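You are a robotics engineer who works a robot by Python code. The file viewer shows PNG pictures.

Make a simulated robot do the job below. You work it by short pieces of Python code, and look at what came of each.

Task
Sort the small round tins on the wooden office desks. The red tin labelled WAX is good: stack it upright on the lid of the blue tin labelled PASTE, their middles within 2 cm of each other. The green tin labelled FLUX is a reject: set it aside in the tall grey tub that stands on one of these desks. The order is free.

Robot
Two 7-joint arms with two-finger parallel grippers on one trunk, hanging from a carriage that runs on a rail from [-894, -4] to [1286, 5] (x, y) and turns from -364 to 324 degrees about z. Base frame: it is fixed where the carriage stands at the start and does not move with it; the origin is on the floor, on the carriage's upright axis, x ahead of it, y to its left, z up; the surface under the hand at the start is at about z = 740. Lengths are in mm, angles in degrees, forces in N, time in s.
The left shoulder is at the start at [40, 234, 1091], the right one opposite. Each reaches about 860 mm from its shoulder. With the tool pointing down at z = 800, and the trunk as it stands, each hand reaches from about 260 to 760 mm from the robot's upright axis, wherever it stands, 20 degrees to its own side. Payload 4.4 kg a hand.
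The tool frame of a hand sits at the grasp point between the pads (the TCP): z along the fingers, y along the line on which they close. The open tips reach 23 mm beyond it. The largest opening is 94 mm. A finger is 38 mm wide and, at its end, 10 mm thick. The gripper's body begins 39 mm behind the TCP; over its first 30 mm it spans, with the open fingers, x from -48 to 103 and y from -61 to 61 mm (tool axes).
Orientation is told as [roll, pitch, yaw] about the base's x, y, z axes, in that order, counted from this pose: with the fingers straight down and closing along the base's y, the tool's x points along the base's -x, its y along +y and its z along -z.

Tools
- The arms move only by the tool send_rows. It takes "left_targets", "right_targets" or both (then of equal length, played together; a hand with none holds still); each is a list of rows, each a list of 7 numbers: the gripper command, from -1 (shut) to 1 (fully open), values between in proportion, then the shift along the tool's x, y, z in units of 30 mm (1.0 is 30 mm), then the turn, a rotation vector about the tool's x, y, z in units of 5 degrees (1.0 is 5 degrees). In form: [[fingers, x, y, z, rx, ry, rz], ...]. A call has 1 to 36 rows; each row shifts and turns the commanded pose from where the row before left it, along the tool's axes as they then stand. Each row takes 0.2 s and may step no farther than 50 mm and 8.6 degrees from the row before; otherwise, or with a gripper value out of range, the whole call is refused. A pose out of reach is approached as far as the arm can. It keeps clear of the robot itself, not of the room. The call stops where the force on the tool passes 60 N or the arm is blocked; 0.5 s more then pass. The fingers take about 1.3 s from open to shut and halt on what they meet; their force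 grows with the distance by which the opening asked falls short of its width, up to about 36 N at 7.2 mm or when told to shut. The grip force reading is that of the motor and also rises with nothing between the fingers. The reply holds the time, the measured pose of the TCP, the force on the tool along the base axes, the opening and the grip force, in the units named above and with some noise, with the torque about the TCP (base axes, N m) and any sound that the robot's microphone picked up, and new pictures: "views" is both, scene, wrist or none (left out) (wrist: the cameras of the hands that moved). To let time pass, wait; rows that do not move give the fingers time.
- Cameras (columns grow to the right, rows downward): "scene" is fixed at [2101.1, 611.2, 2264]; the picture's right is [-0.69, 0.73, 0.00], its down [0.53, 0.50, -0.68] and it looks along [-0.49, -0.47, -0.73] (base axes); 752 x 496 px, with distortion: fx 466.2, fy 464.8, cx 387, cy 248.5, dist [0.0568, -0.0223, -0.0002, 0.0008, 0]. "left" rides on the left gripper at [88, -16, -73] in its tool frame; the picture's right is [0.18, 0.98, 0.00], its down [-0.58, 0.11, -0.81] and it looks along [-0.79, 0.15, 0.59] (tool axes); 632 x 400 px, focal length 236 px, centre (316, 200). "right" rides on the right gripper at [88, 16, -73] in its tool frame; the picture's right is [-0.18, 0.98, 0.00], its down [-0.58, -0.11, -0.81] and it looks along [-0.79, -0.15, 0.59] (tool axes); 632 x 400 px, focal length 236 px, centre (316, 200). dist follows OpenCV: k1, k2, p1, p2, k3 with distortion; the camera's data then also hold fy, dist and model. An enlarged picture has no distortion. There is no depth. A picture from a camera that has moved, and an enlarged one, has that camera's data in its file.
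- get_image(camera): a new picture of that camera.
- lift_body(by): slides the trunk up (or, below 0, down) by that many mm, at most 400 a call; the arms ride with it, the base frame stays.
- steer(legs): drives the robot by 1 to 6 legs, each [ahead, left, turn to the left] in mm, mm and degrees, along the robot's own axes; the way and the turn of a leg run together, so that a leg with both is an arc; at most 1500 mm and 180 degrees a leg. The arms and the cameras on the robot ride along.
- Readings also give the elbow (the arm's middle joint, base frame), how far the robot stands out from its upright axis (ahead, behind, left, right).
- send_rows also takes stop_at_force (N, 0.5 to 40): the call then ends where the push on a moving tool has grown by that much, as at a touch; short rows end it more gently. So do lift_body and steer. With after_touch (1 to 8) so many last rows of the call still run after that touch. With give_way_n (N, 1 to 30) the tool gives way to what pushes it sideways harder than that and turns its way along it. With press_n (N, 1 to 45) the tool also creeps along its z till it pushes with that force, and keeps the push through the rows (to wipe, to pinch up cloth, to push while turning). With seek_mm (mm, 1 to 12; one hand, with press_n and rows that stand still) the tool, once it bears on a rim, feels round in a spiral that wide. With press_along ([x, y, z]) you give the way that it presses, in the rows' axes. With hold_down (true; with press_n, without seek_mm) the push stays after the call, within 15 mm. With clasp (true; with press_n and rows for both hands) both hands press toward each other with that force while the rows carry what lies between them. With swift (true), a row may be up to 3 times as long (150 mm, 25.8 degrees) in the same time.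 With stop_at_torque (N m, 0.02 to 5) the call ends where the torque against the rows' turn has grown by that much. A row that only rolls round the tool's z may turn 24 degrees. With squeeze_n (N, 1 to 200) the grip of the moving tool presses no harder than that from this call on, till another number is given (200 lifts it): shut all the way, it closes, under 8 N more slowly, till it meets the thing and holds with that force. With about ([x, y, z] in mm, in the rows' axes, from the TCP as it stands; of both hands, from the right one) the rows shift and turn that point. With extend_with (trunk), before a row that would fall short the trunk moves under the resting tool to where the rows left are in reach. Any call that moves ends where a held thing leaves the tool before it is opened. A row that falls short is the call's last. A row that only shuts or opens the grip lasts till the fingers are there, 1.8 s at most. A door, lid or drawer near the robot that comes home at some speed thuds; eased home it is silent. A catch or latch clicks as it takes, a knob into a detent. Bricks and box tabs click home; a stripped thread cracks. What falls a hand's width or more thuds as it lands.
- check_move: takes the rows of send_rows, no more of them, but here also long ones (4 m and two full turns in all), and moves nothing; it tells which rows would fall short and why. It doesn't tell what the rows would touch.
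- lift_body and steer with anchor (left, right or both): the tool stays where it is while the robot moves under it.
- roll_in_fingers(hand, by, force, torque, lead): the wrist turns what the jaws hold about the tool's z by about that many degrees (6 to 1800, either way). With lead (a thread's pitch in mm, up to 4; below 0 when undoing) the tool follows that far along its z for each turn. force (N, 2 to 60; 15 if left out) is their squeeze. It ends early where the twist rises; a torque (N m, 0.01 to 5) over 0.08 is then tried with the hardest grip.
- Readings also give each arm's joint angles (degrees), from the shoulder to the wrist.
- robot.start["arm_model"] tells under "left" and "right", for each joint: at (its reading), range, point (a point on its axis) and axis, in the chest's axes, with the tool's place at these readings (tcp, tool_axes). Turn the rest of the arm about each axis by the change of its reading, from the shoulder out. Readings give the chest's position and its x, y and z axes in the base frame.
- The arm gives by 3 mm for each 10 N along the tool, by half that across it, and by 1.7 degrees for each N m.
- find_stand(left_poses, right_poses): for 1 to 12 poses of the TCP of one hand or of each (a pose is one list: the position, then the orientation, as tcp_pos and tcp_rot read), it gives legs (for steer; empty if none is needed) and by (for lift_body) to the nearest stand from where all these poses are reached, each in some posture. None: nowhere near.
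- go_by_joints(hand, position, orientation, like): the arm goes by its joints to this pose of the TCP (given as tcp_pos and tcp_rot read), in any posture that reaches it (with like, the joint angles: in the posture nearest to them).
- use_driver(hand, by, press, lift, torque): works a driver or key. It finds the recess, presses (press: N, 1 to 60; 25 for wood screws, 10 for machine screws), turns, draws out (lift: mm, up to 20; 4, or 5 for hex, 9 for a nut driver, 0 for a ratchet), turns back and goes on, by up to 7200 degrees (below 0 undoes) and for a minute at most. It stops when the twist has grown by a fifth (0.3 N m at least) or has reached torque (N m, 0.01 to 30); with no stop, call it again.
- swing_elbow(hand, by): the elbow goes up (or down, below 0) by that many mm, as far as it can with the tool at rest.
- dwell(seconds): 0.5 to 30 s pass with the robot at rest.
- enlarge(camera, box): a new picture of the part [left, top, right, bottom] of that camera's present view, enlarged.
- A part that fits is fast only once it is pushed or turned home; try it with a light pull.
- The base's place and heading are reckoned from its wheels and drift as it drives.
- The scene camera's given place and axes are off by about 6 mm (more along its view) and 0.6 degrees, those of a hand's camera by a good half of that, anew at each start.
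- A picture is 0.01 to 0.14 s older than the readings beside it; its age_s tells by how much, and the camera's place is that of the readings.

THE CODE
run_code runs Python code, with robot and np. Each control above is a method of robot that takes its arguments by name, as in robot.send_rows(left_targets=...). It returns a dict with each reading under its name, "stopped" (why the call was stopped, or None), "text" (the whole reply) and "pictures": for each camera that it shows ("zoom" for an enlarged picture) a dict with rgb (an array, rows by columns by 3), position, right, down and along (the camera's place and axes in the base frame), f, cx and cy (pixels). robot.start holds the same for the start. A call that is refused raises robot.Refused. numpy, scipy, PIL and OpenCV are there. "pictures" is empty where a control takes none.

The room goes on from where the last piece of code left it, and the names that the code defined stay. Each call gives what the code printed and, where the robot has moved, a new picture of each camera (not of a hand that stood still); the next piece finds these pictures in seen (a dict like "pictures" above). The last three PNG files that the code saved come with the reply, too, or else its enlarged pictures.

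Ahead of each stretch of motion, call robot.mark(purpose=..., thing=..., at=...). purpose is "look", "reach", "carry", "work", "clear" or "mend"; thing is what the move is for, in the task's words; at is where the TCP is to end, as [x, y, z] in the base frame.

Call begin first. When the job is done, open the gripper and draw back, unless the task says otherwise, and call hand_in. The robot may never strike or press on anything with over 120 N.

Request:
begin()

```text
The code runs in /workdir/runs/start0.
t: 0.0
left_tcp_pos: [448.3, -23.1, 1254.4]
left_tcp_rot: [0.0, 0.0, 0.0]
left_ft_force: [-0.5, 0.7, -0.2]
left_ft_torque: [-0.01, -0.03, 0.02]
left_grip_width: 94.1
left_gripper_force: 0.0
left_joint angles: [116.3, 8.0, -71.3, 78.7, -66.4, 115.2, -99.5]
left_elbow: [372.8, 259.0, 1267.0]
right_tcp_pos: [350.3, -436.2, 1250.6]
right_tcp_rot: [0.0, 0.1, 0.0]
right_ft_force: [0.0, 0.2, 0.2]
right_ft_torque: [0.01, 0.0, 0.02]
right_grip_width: 93.9
right_gripper_force: 0.2
right_joint angles: [5.0, 126.7, 18.9, 102.0, 131.9, -102.1, 21.3]
right_elbow: [52.3, -527.2, 1326.7]
trunk travel left (down, up): [-228.0, 542.0]
robot x, y, heading: [-1.1, -0.7, -0.0]
stands out: [496.0, 94.0, 333.0, 610.0]
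chest position: [-1.1, 0.1, 1090.8]
chest axes: [[1.0, 0.0, 0.0], [0.0, 1.0, 0.0], [0.0, 0.0, 1.0]]
at 0 s; pictures: scene, right, left
```

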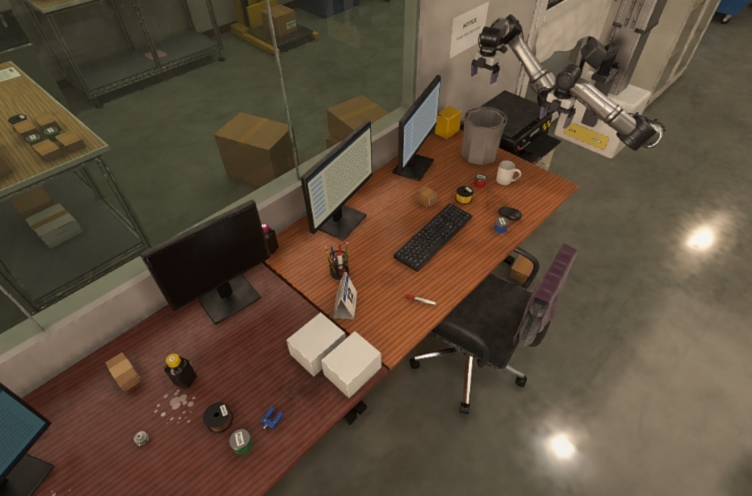

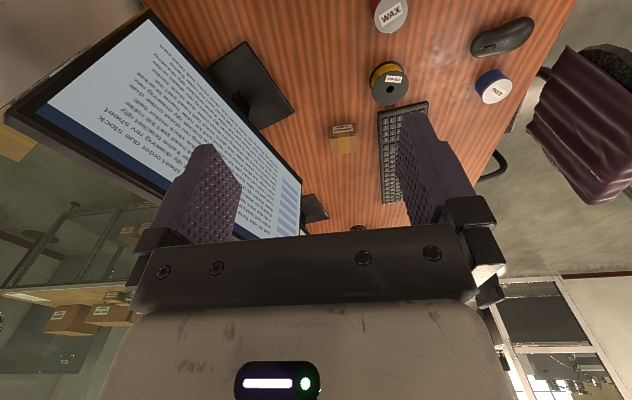

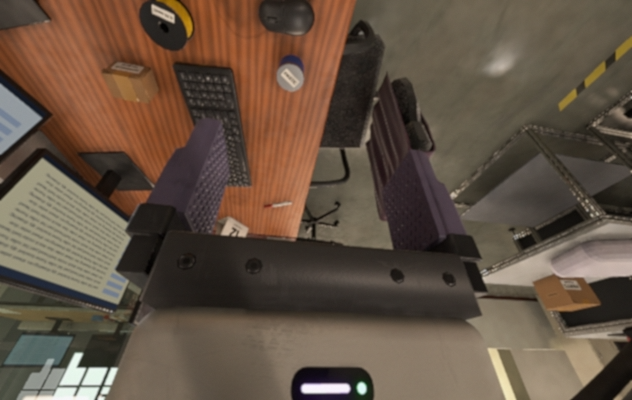

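```python
import json
s=robot.start
print(s.keys())
for k,v in s.items():
    if k not in('pictures','text'): print(k,v)
for c,p in s['pictures'].items():
    print(c,{k:(v if k!='rgb' else v.shape) for k,v in p.items()})
z1=robot.enlarge(camera='scene',box=[420,90,560,250])
z2=robot.enlarge(camera='scene',box=[170,370,310,480])
z3=robot.enlarge(camera='scene',box=[450,0,700,170])
print(z1['text'])
print({k:(v if k!='rgb' else v.shape) for k,v in z1['pictures']['zoom'].items()})
```

```text
dict_keys(['stopped', 'text', 't', 'left_tcp_pos', 'left_tcp_rot', 'left_ft_force', 'left_ft_torque', 'left_grip_width', 'left_gripper_force', 'left_joint angles', 'left_elbow', 'right_tcp_pos', 'right_tcp_rot', 'right_ft_force', 'right_ft_torque', 'right_grip_width', 'right_gripper_force', 'right_joint angles', 'right_elbow', 'trunk travel left (down, up)', 'robot x, y, heading', 'stands out', 'chest position', 'chest axes', 'pictures', 'arm_model'])
stopped None
t 0.0
left_tcp_pos [448.3, -23.1, 1254.4]
left_tcp_rot [0.0, 0.0, 0.0]
left_ft_force [-0.5, 0.7, -0.2]
left_ft_torque [-0.01, -0.03, 0.02]
left_grip_width 94.1
left_gripper_force 0.0
left_joint angles [116.3, 8.0, -71.3, 78.7, -66.4, 115.2, -99.5]
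left_elbow [372.8, 259.0, 1267.0]
right_tcp_pos [350.3, -436.2, 1250.6]
right_tcp_rot [0.0, 0.1, 0.0]
right_ft_force [0.0, 0.2, 0.2]
right_ft_torque [0.01, 0.0, 0.02]
right_grip_width 93.9
right_gripper_force 0.2
right_joint angles [5.0, 126.7, 18.9, 102.0, 131.9, -102.1, 21.3]
right_elbow [52.3, -527.2, 1326.7]
trunk travel left (down, up) [-228.0, 542.0]
robot x, y, heading [-1.1, -0.7, -0.0]
stands out [496.0, 94.0, 333.0, 610.0]
chest position [-1.1, 0.1, 1090.8]
chest axes [[1.0, 0.0, 0.0], [0.0, 1.0, 0.0], [0.0, 0.0, 1.0]]
arm_model {'left': {'at': [116.34, 7.98, -71.33, 78.66, -66.36, 115.16, -99.54], 'range': [[-66.0, 170.0], [-23.0, 147.0], [-147.0, 147.0], [2.0, 144.0], [-164.0, 164.0], [-115.0, 115.0], [-172.0, 172.0]], 'point': [[40.0, 161.4, 0.0], [40.0, 234.4, 0.0], [139.7, 250.0, 49.4], [371.6, 257.0, 175.3], [414.7, 174.1, 231.0], [448.1, -23.5, 325.0], [448.1, -23.5, 270.0]], 'axis': [[0.0, -1.0, 0.0], [-0.4436, 0.0, 0.8962], [-0.8875, -0.1389, -0.4393], [0.4601, -0.317, -0.8293], [-0.1509, 0.8926, -0.4249], [0.986, 0.1667, -0.0001], [0.0002, -0.0003, 1.0]], 'slides': [False, False, False, False, False, False, False], 'tcp': [448.1, -23.4, 163.0], 'tool_axes': [[-1.0, -0.001, 0.0002], [-0.001, 1.0, 0.0003], [-0.0002, 0.0003, -1.0]]}, 'right': {'at': [5.01, 126.66, 18.88, 101.97, 131.88, -102.14, 21.3], 'range': [[-66.0, 170.0], [-23.0, 147.0], [-147.0, 147.0], [2.0, 144.0], [-164.0, 164.0], [-115.0, 115.0], [-172.0, 172.0]], 'point': [[40.0, -161.4, 0.0], [40.0, -234.3, 0.0], [34.1, -324.5, 66.8], [49.2, -528.7, 233.4], [148.5, -515.0, 275.7], [350.1, -436.4, 322.3], [350.1, -436.4, 267.3]], 'axis': [[0.0, -1.0, 0.0], [-0.9962, 0.0, -0.0874], [-0.0522, -0.8022, 0.5947], [-0.3886, 0.5649, 0.7279], [0.9108, 0.3553, 0.2104], [0.3635, -0.9316, -0.0001], [0.0001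, 0.0001, -1.0]], 'slides': [False, False, False, False, False, False, False], 'tcp': [350.1, -436.4, 160.3], 'tool_axes': [[-1.0, -0.0002, -0.0001], [-0.0002, 1.0, 0.0001], [0.0001, 0.0001, -1.0]]}}
scene {'position': array([2101.1,  611.2, 2264. ]), 'right': array([-0.6864,  0.7272,  0.    ]), 'down': array([ 0.5339,  0.5039, -0.679 ]), 'along': array([-0.4938, -0.4661, -0.7342]), 'f': 466.2, 'cx': 387.0, 'cy': 248.5, 'fy': 464.8, 'dist': array([ 0.0568, -0.0223, -0.0002,  0.0008,  0.    ]), 'model': 'radial', 'age_s': 0.049, 'rgb': (496, 752, 3)}
right {'position': array([ 262.6, -419.9, 1322.8]), 'right': array([ 1.833e-01,  9.830e-01, -8.000e-04]), 'down': array([ 0.5815, -0.1078,  0.8063]), 'along': array([ 0.7926, -0.1483, -0.5914]), 'f': 236.0, 'cx': 316.0, 'cy': 200.0, 'age_s': 0.027, 'rgb': (400, 632, 3)}
left {'position': array([ 361.5,  -40.2, 1326.3]), 'right': array([-0.186 ,  0.9825, -0.0015]), 'down': array([0.5811, 0.1112, 0.8062]), 'along': array([ 0.7923,  0.1491, -0.5916]), 'f': 236.0, 'cx': 316.0, 'cy': 200.0, 'age_s': 0.05, 'rgb': (400, 632, 3)}
3.12 times; it has an f, cx and cy of its own
{'position': array([2101.1,  611.2, 2264. ]), 'right': array([-0.6864,  0.7272,  0.    ]), 'down': array([ 0.5339,  0.5039, -0.679 ]), 'along': array([-0.4938, -0.4661, -0.7342]), 'f': 1453.9, 'cx': 57.3, 'cy': 492.2, 'age_s': 0.049, 'rgb': (497, 752, 3)}
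at 0 s; pictures: 002_zoom.png, 003_zoom.png, 004_zoom.png
```

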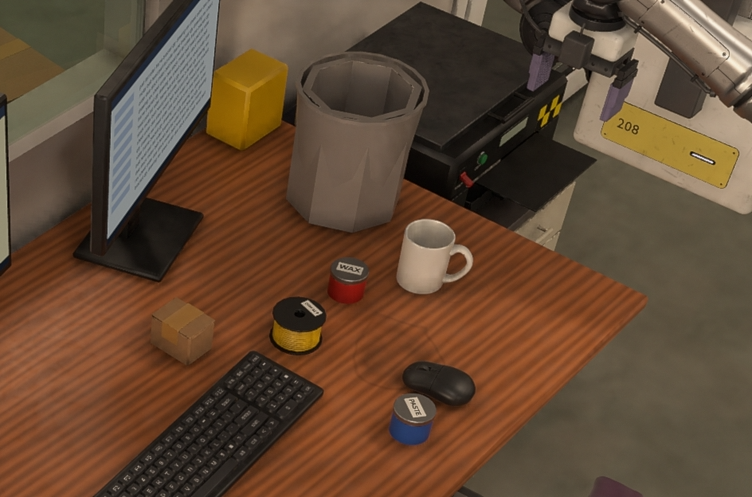

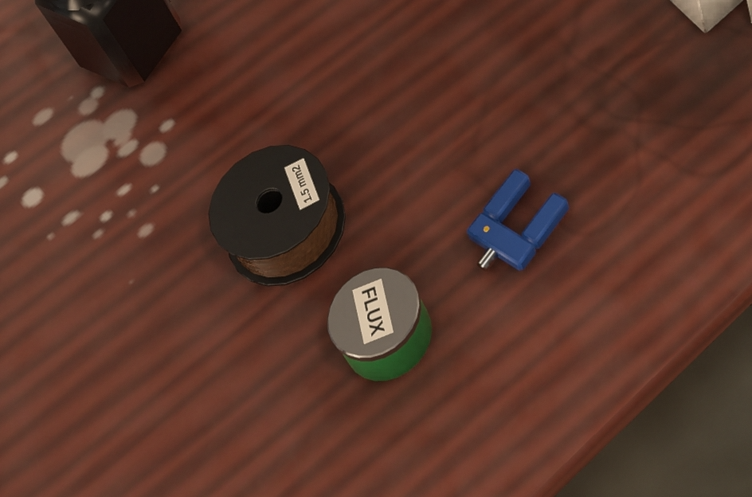

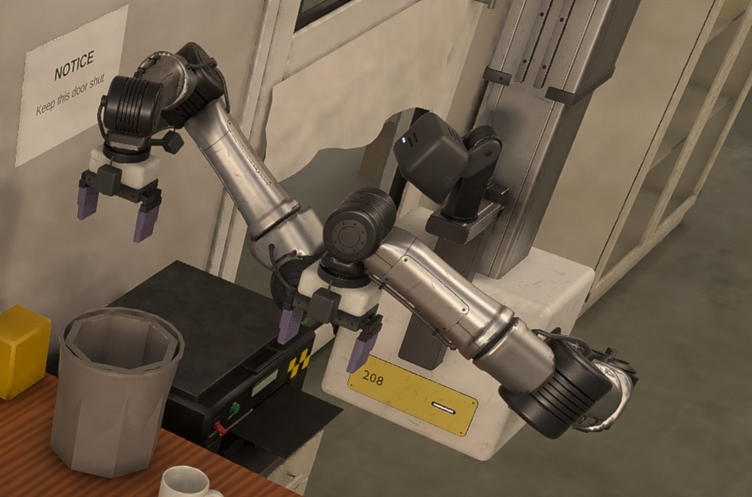

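```python
import cv2
from PIL import Image
from scipy.spatial.transform import Rotation as Rot
def ray(p,u,v):
    f=p['f']; fy=p.get('fy',f)
    if 'dist' in p:
        K=np.array([[f,0,p['cx']],[0,fy,p['cy']],[0,0,1.]])
        x,y=cv2.undistortPoints(np.array([[[u,v]]],float),K,np.array(p['dist']))[0,0]
    else: x,y=(u-p['cx'])/f,(v-p['cy'])/fy
    d=x*np.array(p['right'])+y*np.array(p['down'])+np.array(p['along'])
    return np.array(p['position'],float),d/np.linalg.norm(d)
def onz(p,u,v,z):
    o,d=ray(p,u,v); return o+d*(z-o[2])/d[2]
def proj(p,X):
    q=np.array(X,float)-p['position']; x,y,z=q@p['right'],q@p['down'],q@p['along']
    x,y=x/z,y/z
    if 'dist' in p:
        k1,k2,p1,p2,k3=p['dist']; r=x*x+y*y; a=1+k1*r+k2*r*r+k3*r**3
        x,y=x*a+2*p1*x*y+p2*(r+2*x*x),y*a+p1*(r+2*y*y)+2*p2*x*y
    return np.array([p['f']*x+p['cx'],p.get('fy',p['f'])*y+p['cy']]).T
def tri(rs):
    A=np.zeros((3,3));b=np.zeros(3)
    for o,d in rs:
        M=np.eye(3)-np.outer(d,d);A+=M;b+=M@o
    X=np.linalg.solve(A,b)
    return X,[np.linalg.norm(np.cross(X-o,d)) for o,d in rs]
np.set_printoptions(precision=1,suppress=True)
Z1=z1['pictures']['zoom'];Z2=z2['pictures']['zoom'];Z3=z3['pictures']['zoom']
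a=robot.enlarge(camera='scene',box=[455,160,535,240])['pictures']['zoom']
b=robot.enlarge(camera='right',box=[350,0,540,120])['pictures']['zoom']
c=robot.enlarge(camera='left',box=[200,0,380,115])['pictures']['zoom']
```

```text
at 0 s; pictures: 005_zoom.png, 006_zoom.png, 007_zoom.png
```

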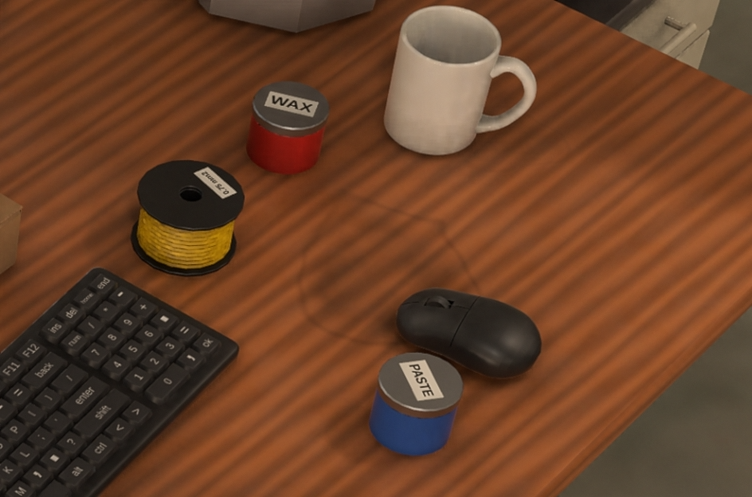

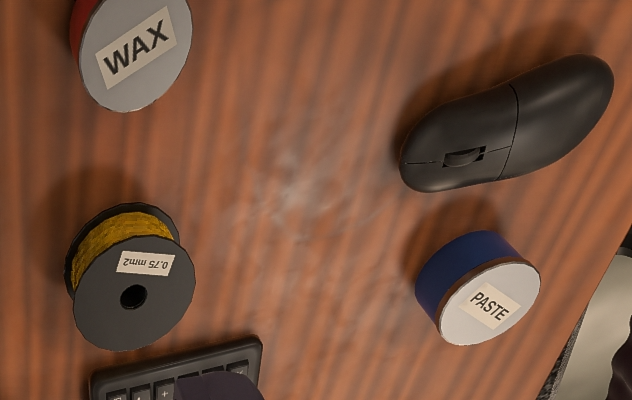

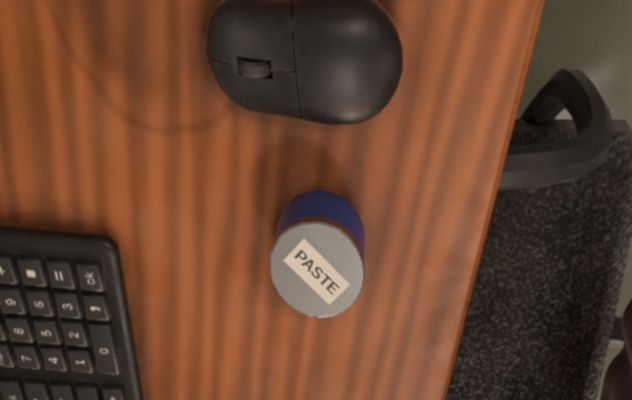

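```python
print('paste',tri([ray(a,420.5,382),ray(b,489.5,304.5),ray(c,317,271)]))
print('paste hands',tri([ray(b,489.5,304.5),ray(c,317,271)]))
print('paste s-l',tri([ray(a,420.5,382),ray(c,317,271)]))
print('paste s-r',tri([ray(a,420.5,382),ray(b,489.5,304.5)]))
print('wax',tri([ray(a,290.5,105),ray(b,136,47)]))
print('spool',tri([ray(a,190.5,194),ray(b,133,297),ray(s['pictures']['left'],163.5,27)]))
for z in (775,780,785,790):
    print(z)
    print(' paste L',[onz(c,*q,z) for q in[(270,268),(364,272),(317,223),(318,318)]])
    print(' paste S',[onz(a,*q,z) for q in[(378,380),(463,384)]], np.linalg.norm(onz(a,378,380,z)-onz(a,463,384,z)))
    print(' wax S',[onz(a,*q,z) for q in[(252,104),(329,107)]],np.linalg.norm(onz(a,252,104,z)-onz(a,329,107,z)))
    print(' flux',onz(Z2,374,313,z),np.linalg.norm(onz(Z2,329,320,z)-onz(Z2,420,305,z)))
print('tub bottom',[onz(Z1,*q,740) for q in[(288,198),(307,223),(350,232),(389,219)]])
for z in (900,930,960,990):
    print('tub top',z,[onz(Z1,*q,z) for q in[(296,84),(428,92),(364,52),(360,120)]])
```

```text
paste (array([632.6, -54.6, 791.1]), [np.float64(4.668061482375685), np.float64(2.6989833727375236), np.float64(6.194923328206177)])
paste hands (array([639.8, -48.6, 777.8]), [np.float64(0.09561188900814184), np.float64(0.09561188900844196)])
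paste s-l (array([633.5, -53.2, 793.9]), [np.float64(5.082581901562156), np.float64(5.08258190156209)])
paste s-r (array([630.8, -58.8, 791.3]), [np.float64(1.0465483910086582), np.float64(1.04654839100858)])
wax (array([ 433.4, -314.6,  793. ]), [np.float64(2.350809165137216), np.float64(2.3508091651373038)])
spool (array([ 580.7, -303.3,  791.7]), [np.float64(5.263562749732704), np.float64(2.10954470463662), np.float64(6.0408234419359905)])
775
 paste L [array([645.2, -79.5, 775. ]), array([636.1, -17.8, 775. ]), array([611.1, -51.7, 775. ]), array([673.7, -44.7, 775. ])]
 paste S [array([635.1, -91.1, 775. ]), array([595.5, -42.9, 775. ])] 62.32490049286632
 wax S [array([ 434.7, -351.6,  775. ]), array([ 394.8, -303.6,  775. ])] 62.42371171427917
 flux [2008.  -110.3  775. ] 61.761831146934476
780
 paste L [array([642.6, -79.1, 780. ]), array([633.7, -18. , 780. ]), array([608.8, -51.5, 780. ]), array([670.9, -44.7, 780. ])]
 paste S [array([640. , -88.7, 780. ]), array([600.5, -40.7, 780. ])] 62.11561607213802
 wax S [array([ 440.3, -348.4,  780. ]), array([ 400.5, -300.5,  780. ])] 62.21409548958392
 flux [2008.3 -107.9  780. ] 61.554437489624306
785
 paste L [array([640. , -78.8, 785. ]), array([631.2, -18.2, 785. ]), array([606.6, -51.4, 785. ]), array([668. , -44.6, 785. ])]
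 paste S [array([644.9, -86.3, 785. ]), array([605.6, -38.5, 785. ])] 61.90633165140971
 wax S [array([ 445.9, -345.1,  785. ]), array([ 406.2, -297.5,  785. ])] 62.004479264888346
 flux [2008.6 -105.5  785. ] 61.347043832314284
790
 paste L [array([637.5, -78.4, 790. ]), array([628.7, -18.4, 790. ]), array([604.3, -51.3, 790. ]), array([665.2, -44.6, 790. ])]
 paste S [array([649.8, -84. , 790. ]), array([610.6, -36.3, 790. ])] 61.6970472306817
 wax S [array([ 451.5, -341.9,  790. ]), array([ 412. , -294.4,  790. ])] 61.79486304019321
 flux [2008.9 -103.   790. ] 61.13965017500438
tub bottom [array([ 286.1, -544.8,  740. ]), array([ 321.5, -477.1,  740. ]), array([ 291.4, -408.3,  740. ]), array([ 215. , -380.9,  740. ])]
tub top 900 [array([ 203. , -613.8,  900. ]), array([  68., -434.,  900.]), array([  36.2, -589.3,  900. ]), array([ 218.6, -468.8,  900. ])]
tub top 930 [array([ 244.8, -586.9,  930. ]), array([ 112.7, -411. ,  930. ]), array([  81.6, -562.9,  930. ]), array([ 260., -445.,  930.])]
tub top 960 [array([ 286.5, -559.9,  960. ]), array([ 157.4, -388. ,  960. ]), array([ 127. , -536.5,  960. ]), array([ 301.4, -421.3,  960. ])]
tub top 990 [array([ 328.3, -533. ,  990. ]), array([ 202.1, -365.1,  990. ]), array([ 172.5, -510.1,  990. ]), array([ 342.8, -397.5,  990. ])]
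at 0 s; pictures: none, as the robot has not moved
```

```python
T=robot.enlarge(camera='scene',box=[440,100,530,170])['pictures']['zoom']
HR=robot.enlarge(camera='scene',box=[450,15,540,90])['pictures']['zoom']
HL=robot.enlarge(camera='scene',box=[520,60,610,135])['pictures']['zoom']
```

```text
at 0 s; pictures: 008_zoom.png, 009_zoom.png, 010_zoom.png
```

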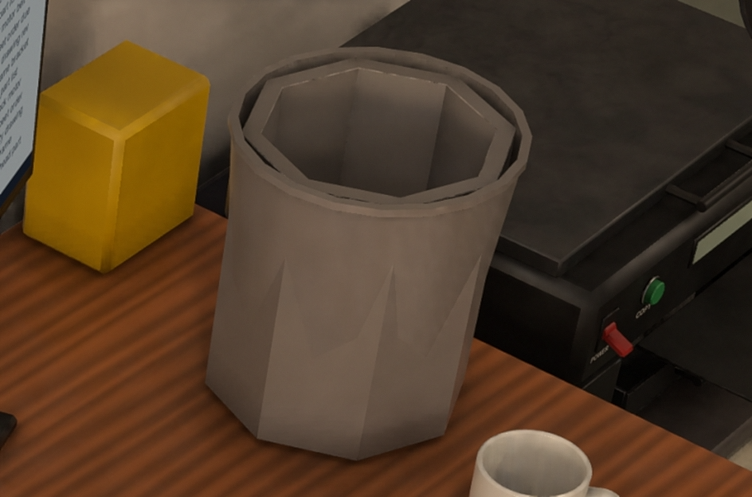

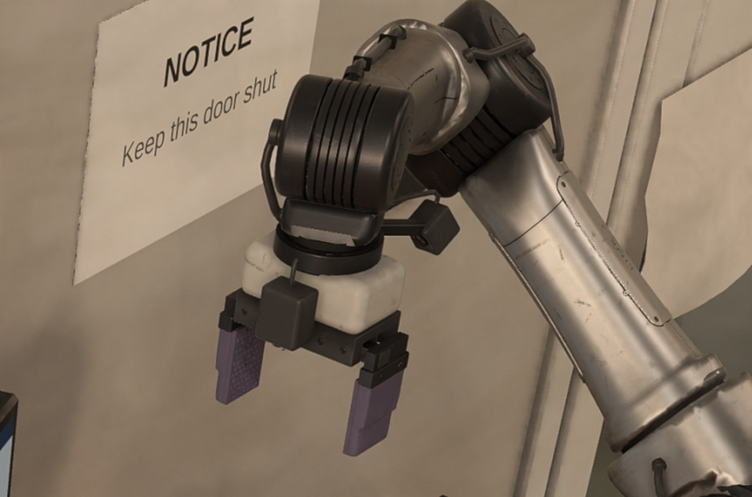

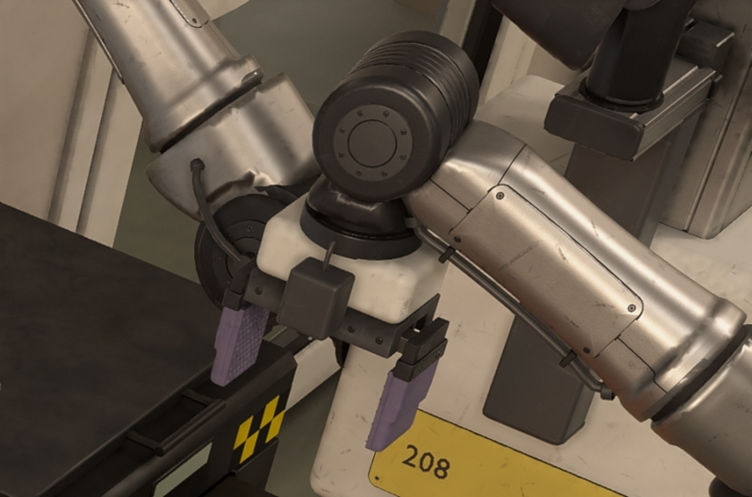

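```python
M1=robot.enlarge(camera='scene',box=[280,60,480,260])['pictures']['zoom']
M2=robot.enlarge(camera='scene',box=[380,220,620,420])['pictures']['zoom']
M3=robot.enlarge(camera='scene',box=[120,190,420,420])['pictures']['zoom']
```

```text
at 0 s; pictures: 011_zoom.png, 012_zoom.png, 013_zoom.png
```

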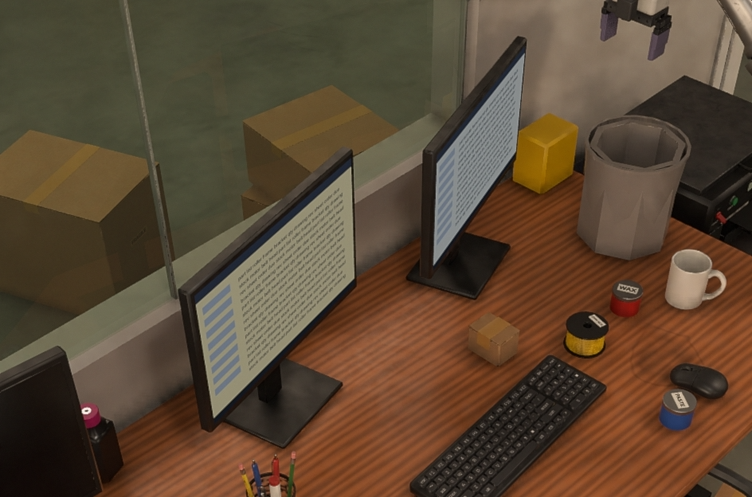

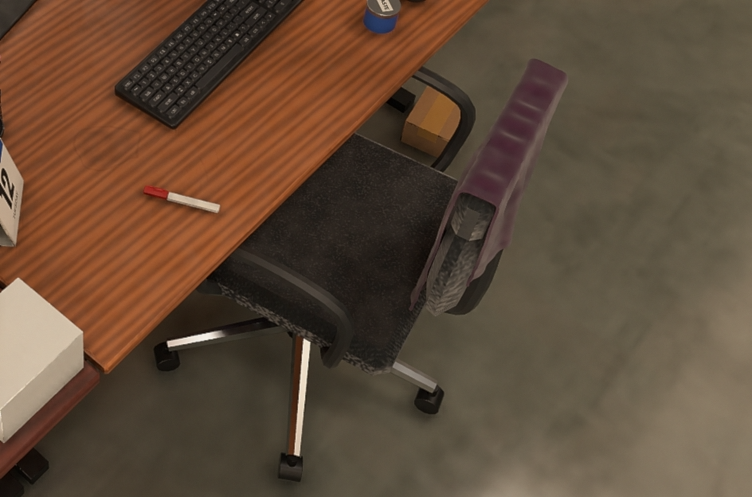

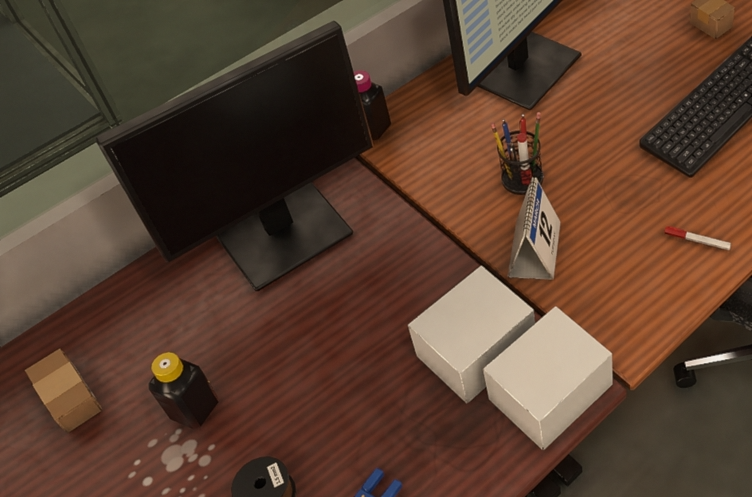

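```python
for nm,P,tc in (('R',HR,s['right_tcp_pos']),('L',HL,s['left_tcp_pos'])):
    tc=np.array(tc)
    for d in ([19,-47,-23],[-19,-47,-23],[19,57,-23],[-19,57,-23]):
        print(nm,d,proj(P,tc+d))
SL=s['pictures']['left'];SR=s['pictures']['right'];SS=s['pictures']['scene']
d1=robot.enlarge(camera='left',box=[90,0,270,115])['pictures']['zoom']
d2=robot.enlarge(camera='left',box=[190,150,350,250])['pictures']['zoom']
d3=robot.enlarge(camera='right',box=[280,90,480,240])['pictures']['zoom']
```

```text
R [19, -47, -23] [238.4 414.3]
R [-19, -47, -23] [271.5 394.6]
R [19, 57, -23] [366.1 466.8]
R [-19, 57, -23] [398.8 446.2]
L [19, -47, -23] [240.  394.9]
L [-19, -47, -23] [272.5 370.1]
L [19, 57, -23] [395.6 461.2]
L [-19, 57, -23] [427.3 435.1]
at 0 s; pictures: 014_zoom.png, 015_zoom.png, 016_zoom.png
```

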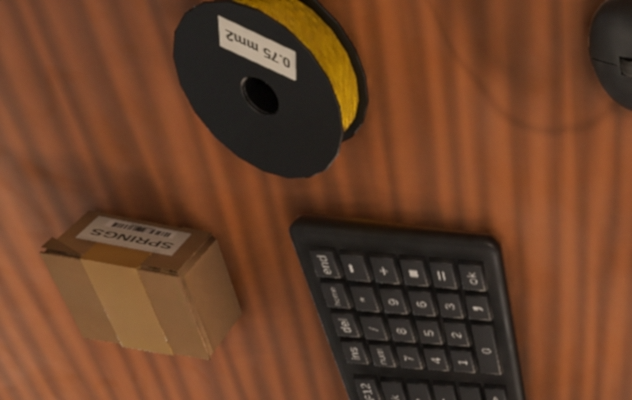

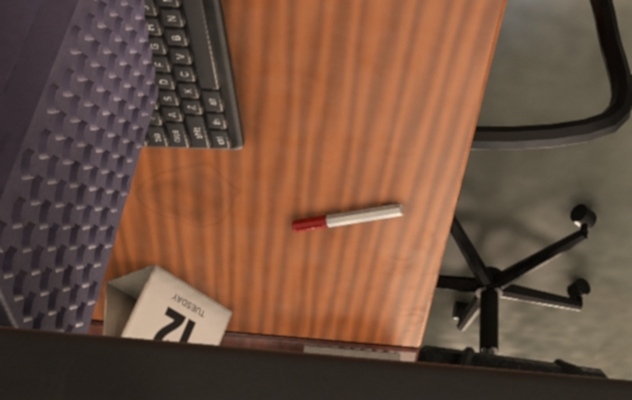

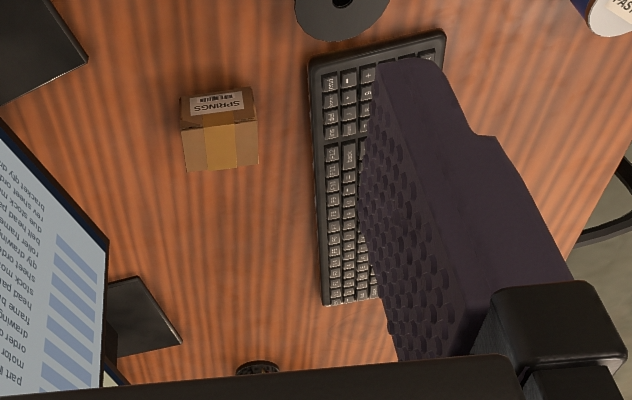

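```python
from scipy.optimize import least_squares
def corr(p,x):
    # x: rotvec (deg) in camera axes, shift (mm) in camera axes
    q=dict(p); A=np.array([p['right'],p['down'],p['along']]).T
    B=A@Rot.from_rotvec(np.radians(x[:3])).as_matrix()
    q['right'],q['down'],q['along']=B.T; q['position']=np.array(p['position'])+A@x[3:]
    return q
tr=np.array(s['right_tcp_pos']);tl=np.array(s['left_tcp_pos'])
fixed=[(HR,(223,405),tr+[19,-47,-23]),(HR,(352,457),tr+[19,57,-23]),(HL,(221,387),tl+[19,-47,-23]),(HL,(378,452),tl+[19,57,-23])]
pts={'paste':[('s',a,(420.5,381)),('r',b,(489.5,305)),('l',c,(317,271))],
'wax':[('s',a,(291,104.5)),('r',b,(136,47))],
'spool':[('s',a,(190.5,194)),('r',b,(133,297)),('l',d1,(260,95))],
'slabel':[('s',a,(214.5,182)),('r',b,(145,263)),('l',d1,(257,48))],
'm1':[('s',M2,(144,190)),('l',d2,(293,225))],'m2':[('s',M2,(219,209)),('l',d2,(402,210))],
'corner':[('s',M2,(105,371)),('l',d2,(419,347))],
'wheel':[('s',a,(438,301)),('r',b,(463,158)),('l',c,(254,67))],
'ok':[('s',a,(206,343)),('l',c,(89,277))],'end':[('s',a,(103,283)),('l',d1,(324,265)),('r',d3,(331,83))]}
zp={'corner':(739,3),'m1':(747,3),'m2':(747,3)}
def bundle(pts,zp,fixed):
    names=list(pts)
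    X0=np.concatenate([np.zeros(18)]+[tri([ray(p,*uv) for _,p,uv in pts[n]])[0] for n in names])
    def res(x):
        C={'s':x[:6],'r':x[6:12],'l':x[12:18]};r=[]
        r+=list(C['s']/[.45,.45,.45,5,5,9])+list(C['r']/[.25,.25,.25,2.5,2.5,4])+list(C['l']/[.25,.25,.25,2.5,2.5,4])
        for p,uv,X in fixed: r+=list((proj(corr(p,C['s']),X)-uv)/3)
        for i,n in enumerate(names):
            X=x[18+3*i:21+3*i]
            for k,p,uv in pts[n]: r+=list((proj(corr(p,C[k]),X)-uv)/max(1.2,p['f']*0.001*(k!='s')))
            if n in zp: r.append((X[2]-zp[n][0])/zp[n][1])
        return np.array(r)
    o=least_squares(res,X0);x=o.x
    return {'s':x[:6],'r':x[6:12],'l':x[12:18]},{n:x[18+3*i:21+3*i] for i,n in enumerate(names)},o.cost
C,PT,cost=bundle(pts,zp,fixed)
np.set_printoptions(precision=2,suppress=True)
print(C,cost)
for n in PT: print(n,PT[n])
S=lambda p:corr(p,C['s'])
bt=np.array([onz(S(T),*q,740) for q in[(206,383),(258,438),(357,460),(445,435)]])
print(bt,np.linalg.norm(np.diff(bt,axis=0),axis=1))
def circ(P):
    P=np.array(P)[:,:2];A=np.c_[2*P,np.ones(len(P))];w=np.linalg.lstsq(A,(P**2).sum(1),rcond=None)[0]
    r=np.sqrt(w[2]+w[0]**2+w[1]**2);return w[:2],r,np.std(np.linalg.norm(P-w[:2],axis=1))
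print(circ(bt))
inner=[(264,133),(283,88),(358,68),(446,84),(496,128),(478,177),(400,197),(309,179)]
outer=[(244,132),(268,78),(359,56),(462,74),(515,128),(495,186),(402,209),(296,188)]
for z in (940,950,960,970,980):
    print(z,circ([onz(S(T),*q,z) for q in inner]),circ([onz(S(T),*q,z) for q in outer]))
print('flux',onz(S(Z2),374,313,782))
```

```text
{'s': array([-0.17,  0.12,  0.15,  2.72, -0.35, -5.38]), 'r': array([ 0.03,  0.27,  0.04,  3.04, -0.03, -2.8 ]), 'l': array([ 0.06, -0.1 ,  0.18,  0.09, -0.85, -2.77])} 5.104764528223706
paste [630.82 -48.59 789.72]
wax [ 432.07 -305.52  789.2 ]
spool [ 578.43 -297.41  790.59]
slabel [ 555.25 -291.37  791.8 ]
m1 [1221.71 -107.5   746.41]
m2 [1169.19    6.4   748.1 ]
corner [1498.34   62.77  737.83]
wheel [532.92 -94.96 773.77]
ok [ 678.36 -203.32  760.43]
end [ 684.24 -297.92  766.76]
[[ 292.52 -530.97  740.  ]
 [ 321.2  -460.49  740.  ]
 [ 292.38 -390.34  740.  ]
 [ 221.77 -359.8   740.  ]] [76.1  75.84 76.93]
(array([ 220.24, -460.69]), np.float64(100.85689870583674), np.float64(0.07246410615925289))
940 (array([ 196.48, -474.17]), np.float64(85.9223857223904), np.float64(0.5032381291790428)) (array([ 195.27, -474.75]), np.float64(101.86004712081854), np.float64(1.770637131159509))
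950 (array([ 210.82, -465.97]), np.float64(85.27547073130566), np.float64(0.49944921797598235)) (array([ 209.62, -466.54]), np.float64(101.09313648488786), np.float64(1.757305893970422))
960 (array([ 225.17, -457.77]), np.float64(84.62855574021997), np.float64(0.4956603067729548)) (array([ 223.98, -458.33]), np.float64(100.3262258489583), np.float64(1.7439746567813557))
970 (array([ 239.51, -449.56]), np.float64(83.98164074913555), np.float64(0.4918713955700182)) (array([ 238.33, -450.13]), np.float64(99.55931521302766), np.float64(1.7306434195923357))
980 (array([ 253.86, -441.36]), np.float64(83.33472575805051), np.float64(0.4880824843669325)) (array([ 252.69, -441.92]), np.float64(98.79240457709577), np.float64(1.717312182403242))
flux [2009.92 -100.66  782.  ]
at 0 s; pictures: none, as the robot has not moved
```

```python
np.set_printoptions(precision=1,suppress=True)
def onplane(p,u,v,ax,val):
    o,d=ray(p,u,v); return o+d*(val-o[ax])/d[ax]
def height(p,bot,top,z0=740):
    B=onz(p,*bot,z0); X,e=tri([ray(p,*top),(B,np.array([0,0,1.]))]); return B,X[2],e[0]
for x in (60,80,100): print('chest',x,onplane(S(Z3),325,392,0,x),onplane(S(Z3),487,461,0,x))
print('box1',height(S(M3),(543,448),(539,421)),'box2',height(S(M3),(467,401),(460,373)))
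print('mon1',[onz(S(M1),*q,740) for q in[(408,279),(474,298),(510,246)]])
print('mon2',[onz(S(M1),*q,740) for q in[(222,420),(283,446),(342,385)]])
print('mon3',[onz(S(M3),*q,740) for q in[(217,238),(257,291),(353,233)]])
print('mon1 top near', tri([ray(S(M1),526,39),ray(corr(SR,C['r']),8,112)]))
for z in (1100,1150,1200):
    print(z,'m1',onz(S(M1),526,39,z),onz(S(M1),430,151,z),'m2',onz(S(M1),352,151,z),onz(S(M1),186,293,z),'m3',onz(S(M3),338,22,z),onz(S(M3),100,140,z))
print('chair',tri([ray(S(M2),548,64),ray(corr(SL,C['l']),417,124)]))
for z in (900,950,1000,1050): print('chair',z,onz(S(M2),532,60,z),onz(S(M2),460,192,z))
print('cal',onz(S(M3),532,277,740),'pens',height(S(M3),(521,178),(523,115)))
print('mug',height(S(a),(431,155),(446,64)),onz(S(a),452,35,835),onz(S(a),536,85,800))
print('paste h',height(S(a),(409,456),(417,411)),'wax h',height(S(a),(282,173),(288,130)))
print('flux h',height(S(Z2),(398,379),(385,355)))
print('spool2',onz(S(Z2),269,200,790),np.linalg.norm(onz(S(Z2),209,210,790)-onz(S(Z2),329,190,790)),'flux',onz(S(Z2),374,313,789),'sensor',onz(S(Z2),495,245,750))
F=robot.enlarge(camera='scene',box=[215,422,267,462])['pictures']['zoom']
G=robot.enlarge(camera='scene',box=[465,35,515,88])['pictures']['zoom']
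CH=robot.enlarge(camera='left',box=[310,10,470,240])['pictures']['zoom']
print(proj(S(G),SR['position']),G['f'])
```

```text
chest 60 [  60.  -145.9  920.4] [ 60.  144.7 923.5]
chest 80 [  80.  -138.5  933.6] [ 80.  149.3 936.7]
chest 100 [ 100.  -131.   946.8] [100.  153.9 949.8]
box1 (array([1672.3,   33.4,  740. ]), np.float64(833.0005720817196), np.float64(0.25146897952075953)) box2 (array([1701.6, -116.6,  740. ]), np.float64(832.7403174667635), np.float64(0.1671157107072752))
mon1 [array([ 663.4, -691.5,  740. ]), array([ 616.4, -550. ,  740. ]), array([ 428.9, -607.8,  740. ])]
mon2 [array([1205.7, -660.2,  740. ]), array([1174.1, -529.1,  740. ]), array([ 986.9, -564.5,  740. ])]
mon3 [array([1803.3, -708.7,  740. ]), array([1817.8, -553.2,  740. ]), array([1622.8, -532.9,  740. ])]
mon1 top near (array([ 328.2, -688.5, 1147.2]), [np.float64(1.332960266614501), np.float64(1.3329602666145433)])
1100 m1 [ 255.5 -741.3 1100. ] [ 701.8 -606.1 1100. ] m2 [ 798.7 -709.6 1100. ] [1268.2 -615.7 1100. ] m3 [1479.  -652.1 1100. ] [1896. -695. 1100.]
1150 m1 [ 334.5 -683.2 1150. ] [ 761.7 -553.8 1150. ] m2 [ 854.5 -652.8 1150. ] [1303.9 -563.  1150. ] m3 [1505.6 -597.9 1150. ] [1904.8 -638.9 1150. ]
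1200 m1 [ 413.5 -625.1 1200. ] [ 821.6 -501.6 1200. ] m2 [ 910.2 -596.1 1200. ] [1339.6 -510.3 1200. ] m3 [1532.3 -543.6 1200. ] [1913.6 -582.8 1200. ]
chair (array([644. , 257.3, 862.4]), [np.float64(6.8366737139105584), np.float64(6.836673713910554)])
chair 900 [687.8 249.  900. ] [997.9 304.2 900. ]
chair 950 [739.5 262.4 950. ] [1038.3  315.6  950. ]
chair 1000 [ 791.1  275.8 1000. ] [1078.6  327.  1000. ]
chair 1050 [ 842.8  289.2 1050. ] [1118.9  338.4 1050. ]
cal [1461.1 -216.4  740. ] pens (array([1316.4, -401.6,  740. ]), np.float64(917.7547990212846), np.float64(8.605232551738005))
mug (array([ 352. , -214.1,  740. ]), np.float64(832.0130994606193), np.float64(2.4566561858032943)) [ 322.7 -234.1  835. ] [ 288.5 -168.9  800. ]
paste h (array([654.8, -32.3, 740. ]), np.float64(785.928312691631), np.float64(1.1764548155786603)) wax h (array([ 454.1, -289.8,  740. ]), np.float64(784.348587409656), np.float64(0.81733631154471))
flux h (array([2022.5,  -70.6,  740. ]), np.float64(784.0426754724292), np.float64(0.5111465264306911))
spool2 [2015.  -218.2  790. ] 83.23703289351246 flux [2010.4  -97.3  789. ] sensor [1919.8  -93.1  750. ]
[478. 161.] 4437.8
at 0 s; pictures: 017_zoom.png, 018_zoom.png, 019_zoom.png
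```

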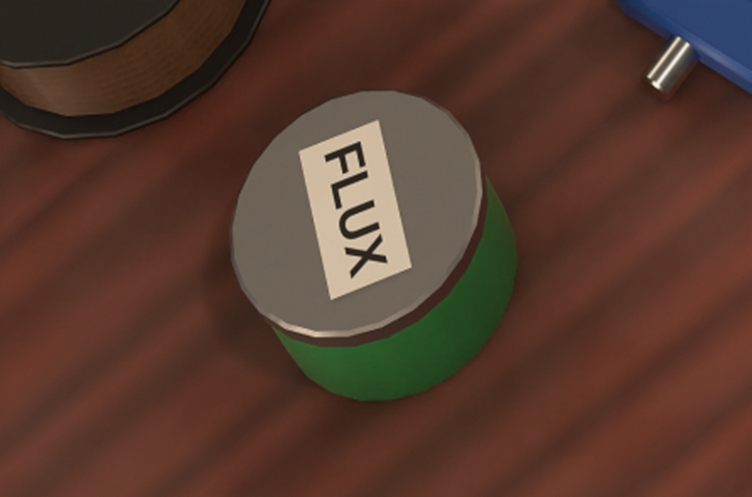

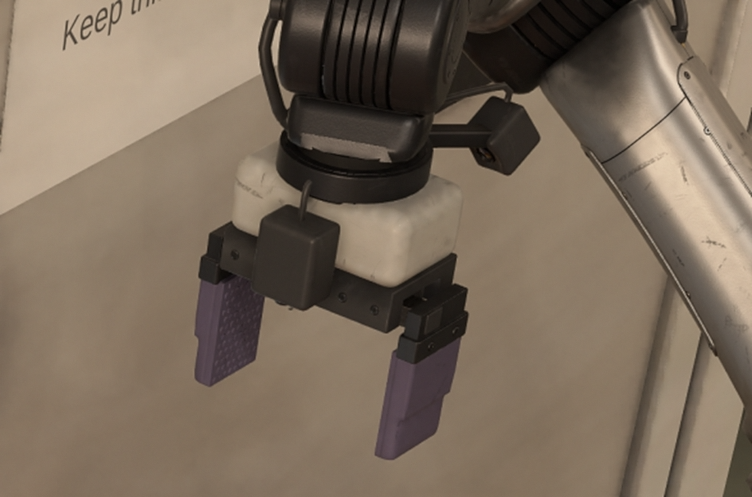

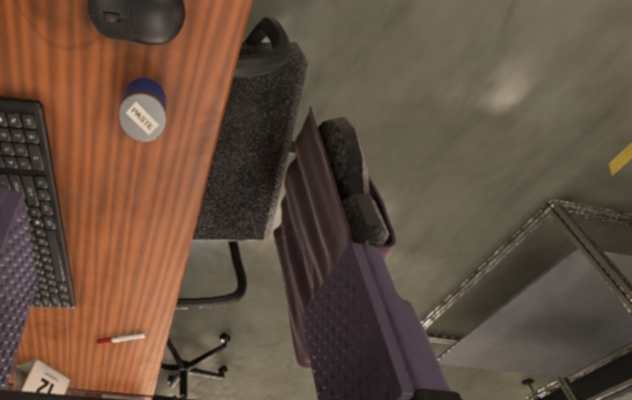

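```python
R0=np.diag([-1.,1,-1])
def RT(rpy): return Rot.from_euler('xyz',rpy,degrees=True).as_matrix()@R0
def rpy_of(R): return Rot.from_matrix(R@R0.T).as_euler('xyz',degrees=True)
def rows_from(p0,Rm0,poses,g):
    rows=[];p=np.array(p0,float);R=Rm0
    for i,(q,Q) in enumerate(poses):
        gi=g[i] if hasattr(g,'__len__') else g
        rows.append([float(gi)]+list(map(float,R.T@(q-p)/30))+list(map(float,Rot.from_matrix(R.T@Q).as_rotvec(degrees=True)/5)))
        p,R=np.array(q,float),Q
    return rows
def ease(n,r=0.22):
    t=(np.arange(n)+.5)/n; v=np.minimum(1,np.minimum(t,1-t)/r+.15); return np.cumsum(v)/v.sum()
def bez(ctrl,r0,r1,n):
    from math import comb
    ctrl=np.array(ctrl,float);k=len(ctrl)-1;t=np.linspace(0,1,400)
    P=sum(comb(k,i)*((1-t)**(k-i)*t**i)[:,None]*ctrl[i] for i in range(k+1))
    L=np.r_[0,np.cumsum(np.linalg.norm(np.diff(P,axis=0),axis=1))];L/=L[-1]
    return [(np.array([np.interp(u,L,P[:,j]) for j in range(3)]),RT(np.array(r0)+(np.array(r1)-np.array(r0))*u)) for u in ease(n)]
rows=rows_from(tr,RT(s['right_tcp_rot']),bez([tr,[432,-306,1050],[432,-306,770]],[0,0,0],[0,0,30],16),1)
r=robot.check_move(right_targets=rows);print({k:v for k,v in r.items()})
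print(RT([0,30,155]))
print(robot.find_stand(left_poses=[[2010,-100,790,0,30,155]]))
print(robot.find_stand(right_poses=[[2010,-100,790,0,30,90]]))
print(robot.find_stand(left_poses=[[432,-306,770,0,0,90],[631,-49,820,0,0,90]]))
print(robot.find_stand(left_poses=[[230,-490,870,0,30,110]]))
```

```text
{'stopped': None, 'text': 'every row is in reach', 'every row is in reach': '', 'pictures': {}}
[[ 0.8 -0.4  0.5]
 [-0.4 -0.9 -0.2]
 [ 0.5  0.  -0.9]]
{'stopped': None, 'text': 'legs: [[1196.1, 4.7, 0.0], [0.0, 0.0, -60.0]]\nby: 0.0', 'legs': [[1196.1, 4.7, 0.0], [0.0, 0.0, -60.0]], 'by': 0.0, 'pictures': {}}
{'stopped': None, 'text': 'legs: [[1196.1, 4.7, 0.0], [0.0, 0.0, 60.0]]\nby: -100.0', 'legs': [[1196.1, 4.7, 0.0], [0.0, 0.0, 60.0]], 'by': -100.0, 'pictures': {}}
{'stopped': None, 'text': 'legs: [[71.1, 0.3, 0.0], [0.0, 0.0, -30.0]]\nby: 0.0', 'legs': [[71.1, 0.3, 0.0], [0.0, 0.0, -30.0]], 'by': 0.0, 'pictures': {}}
{'stopped': None, 'text': 'legs: [[0.0, 0.0, -60.0]]\nby: 0.0', 'legs': [[0.0, 0.0, -60.0]], 'by': 0.0, 'pictures': {}}
at 0 s; pictures: scene
```

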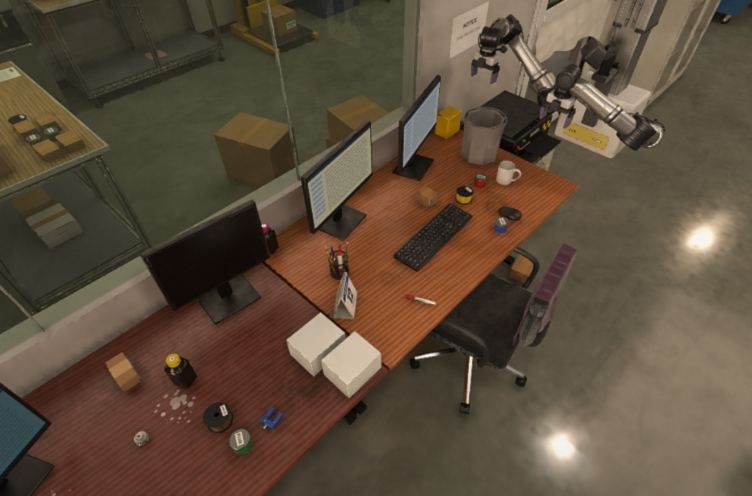

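```python
def show(r,h='left'):
    print('stopped',r['stopped'])
    for k in ('t',h+'_tcp_pos',h+'_tcp_rot',h+'_ft_force',h+'_grip_width',h+'_gripper_force',h+'_joint angles',h+'_elbow','right_tcp_pos','robot x, y, heading','chest position'):
        print(' ',k,r.get(k))
robot.mark(purpose='reach',thing='red tin labelled WAX',at=[432,-306,772])
r=robot.steer(legs=[[0,0,-60]]);print(r['text'])
```

```text
t: 2.9
left_tcp_pos: [204.3, -398.8, 1253.6]
left_tcp_rot: [0.1, -0.1, -59.9]
left_ft_force: [-0.2, 0.0, -1.0]
left_ft_torque: [0.04, -0.04, 0.03]
left_grip_width: 94.1
left_gripper_force: 0.1
left_joint angles: [116.4, 8.0, -71.4, 78.6, -66.4, 115.2, -99.5]
left_elbow: [407.5, -193.1, 1263.6]
right_tcp_pos: [-202.1, -521.2, 1251.7]
right_tcp_rot: [0.0, 0.0, -60.0]
right_ft_force: [-0.1, 0.4, -0.1]
right_ft_torque: [0.02, -0.02, 0.02]
right_grip_width: 93.9
right_gripper_force: 0.0
right_joint angles: [5.0, 126.6, 18.9, 102.0, 131.9, -102.1, 21.3]
right_elbow: [-434.9, -305.4, 1323.0]
trunk travel left (down, up): [-228.0, 542.0]
robot x, y, heading: [-1.2, 1.6, -60.1]
stands out: [496.0, 94.0, 332.0, 611.0]
chest position: [-1.4, 0.1, 1090.8]
chest axes: [[0.5004, -0.8658, -0.0001], [0.8658, 0.5004, -0.0003], [0.0003, 0.0, 1.0]]
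at 3 s; pictures: scene, right, left
```

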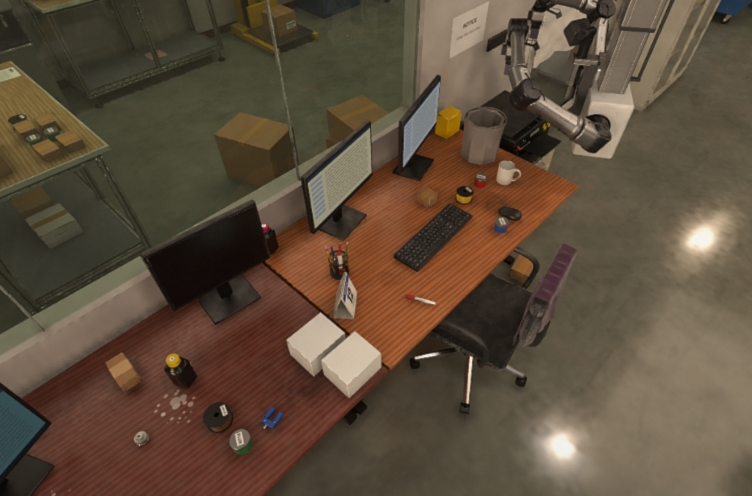

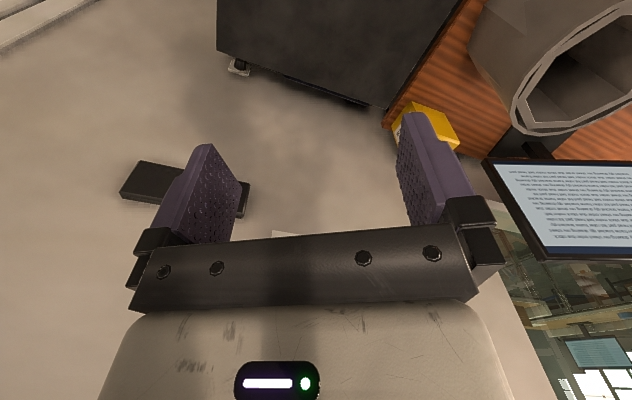

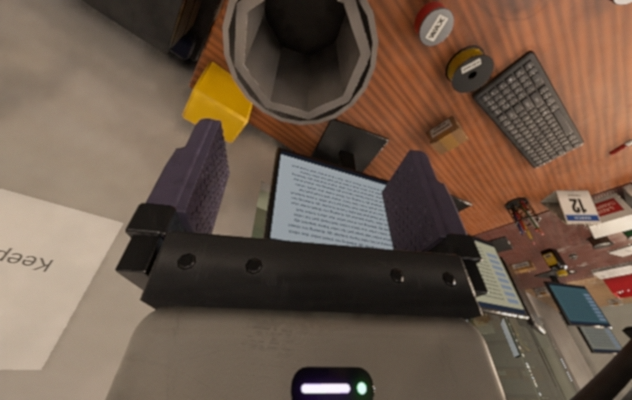

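```python
r1=r
TL=robot.enlarge(camera='left',box=[205,0,400,128])['pictures']['zoom']
WL=robot.enlarge(camera='left',box=[390,0,550,100])['pictures']['zoom']
TR=robot.enlarge(camera='right',box=[440,0,632,145])['pictures']['zoom']
def save(p,name,g=1.,k=1):
    im=(255*(p['rgb']/255.)**g).astype(np.uint8); Image.fromarray(cv2.resize(im,None,fx=k,fy=k,interpolation=cv2.INTER_CUBIC)).save(name)
save(TL,'tl.png',.5,2);save(WL,'wl.png');save(TR,'tr.png',.7)
```

```text
at 3 s; pictures: tl.png, wl.png, tr.png
```

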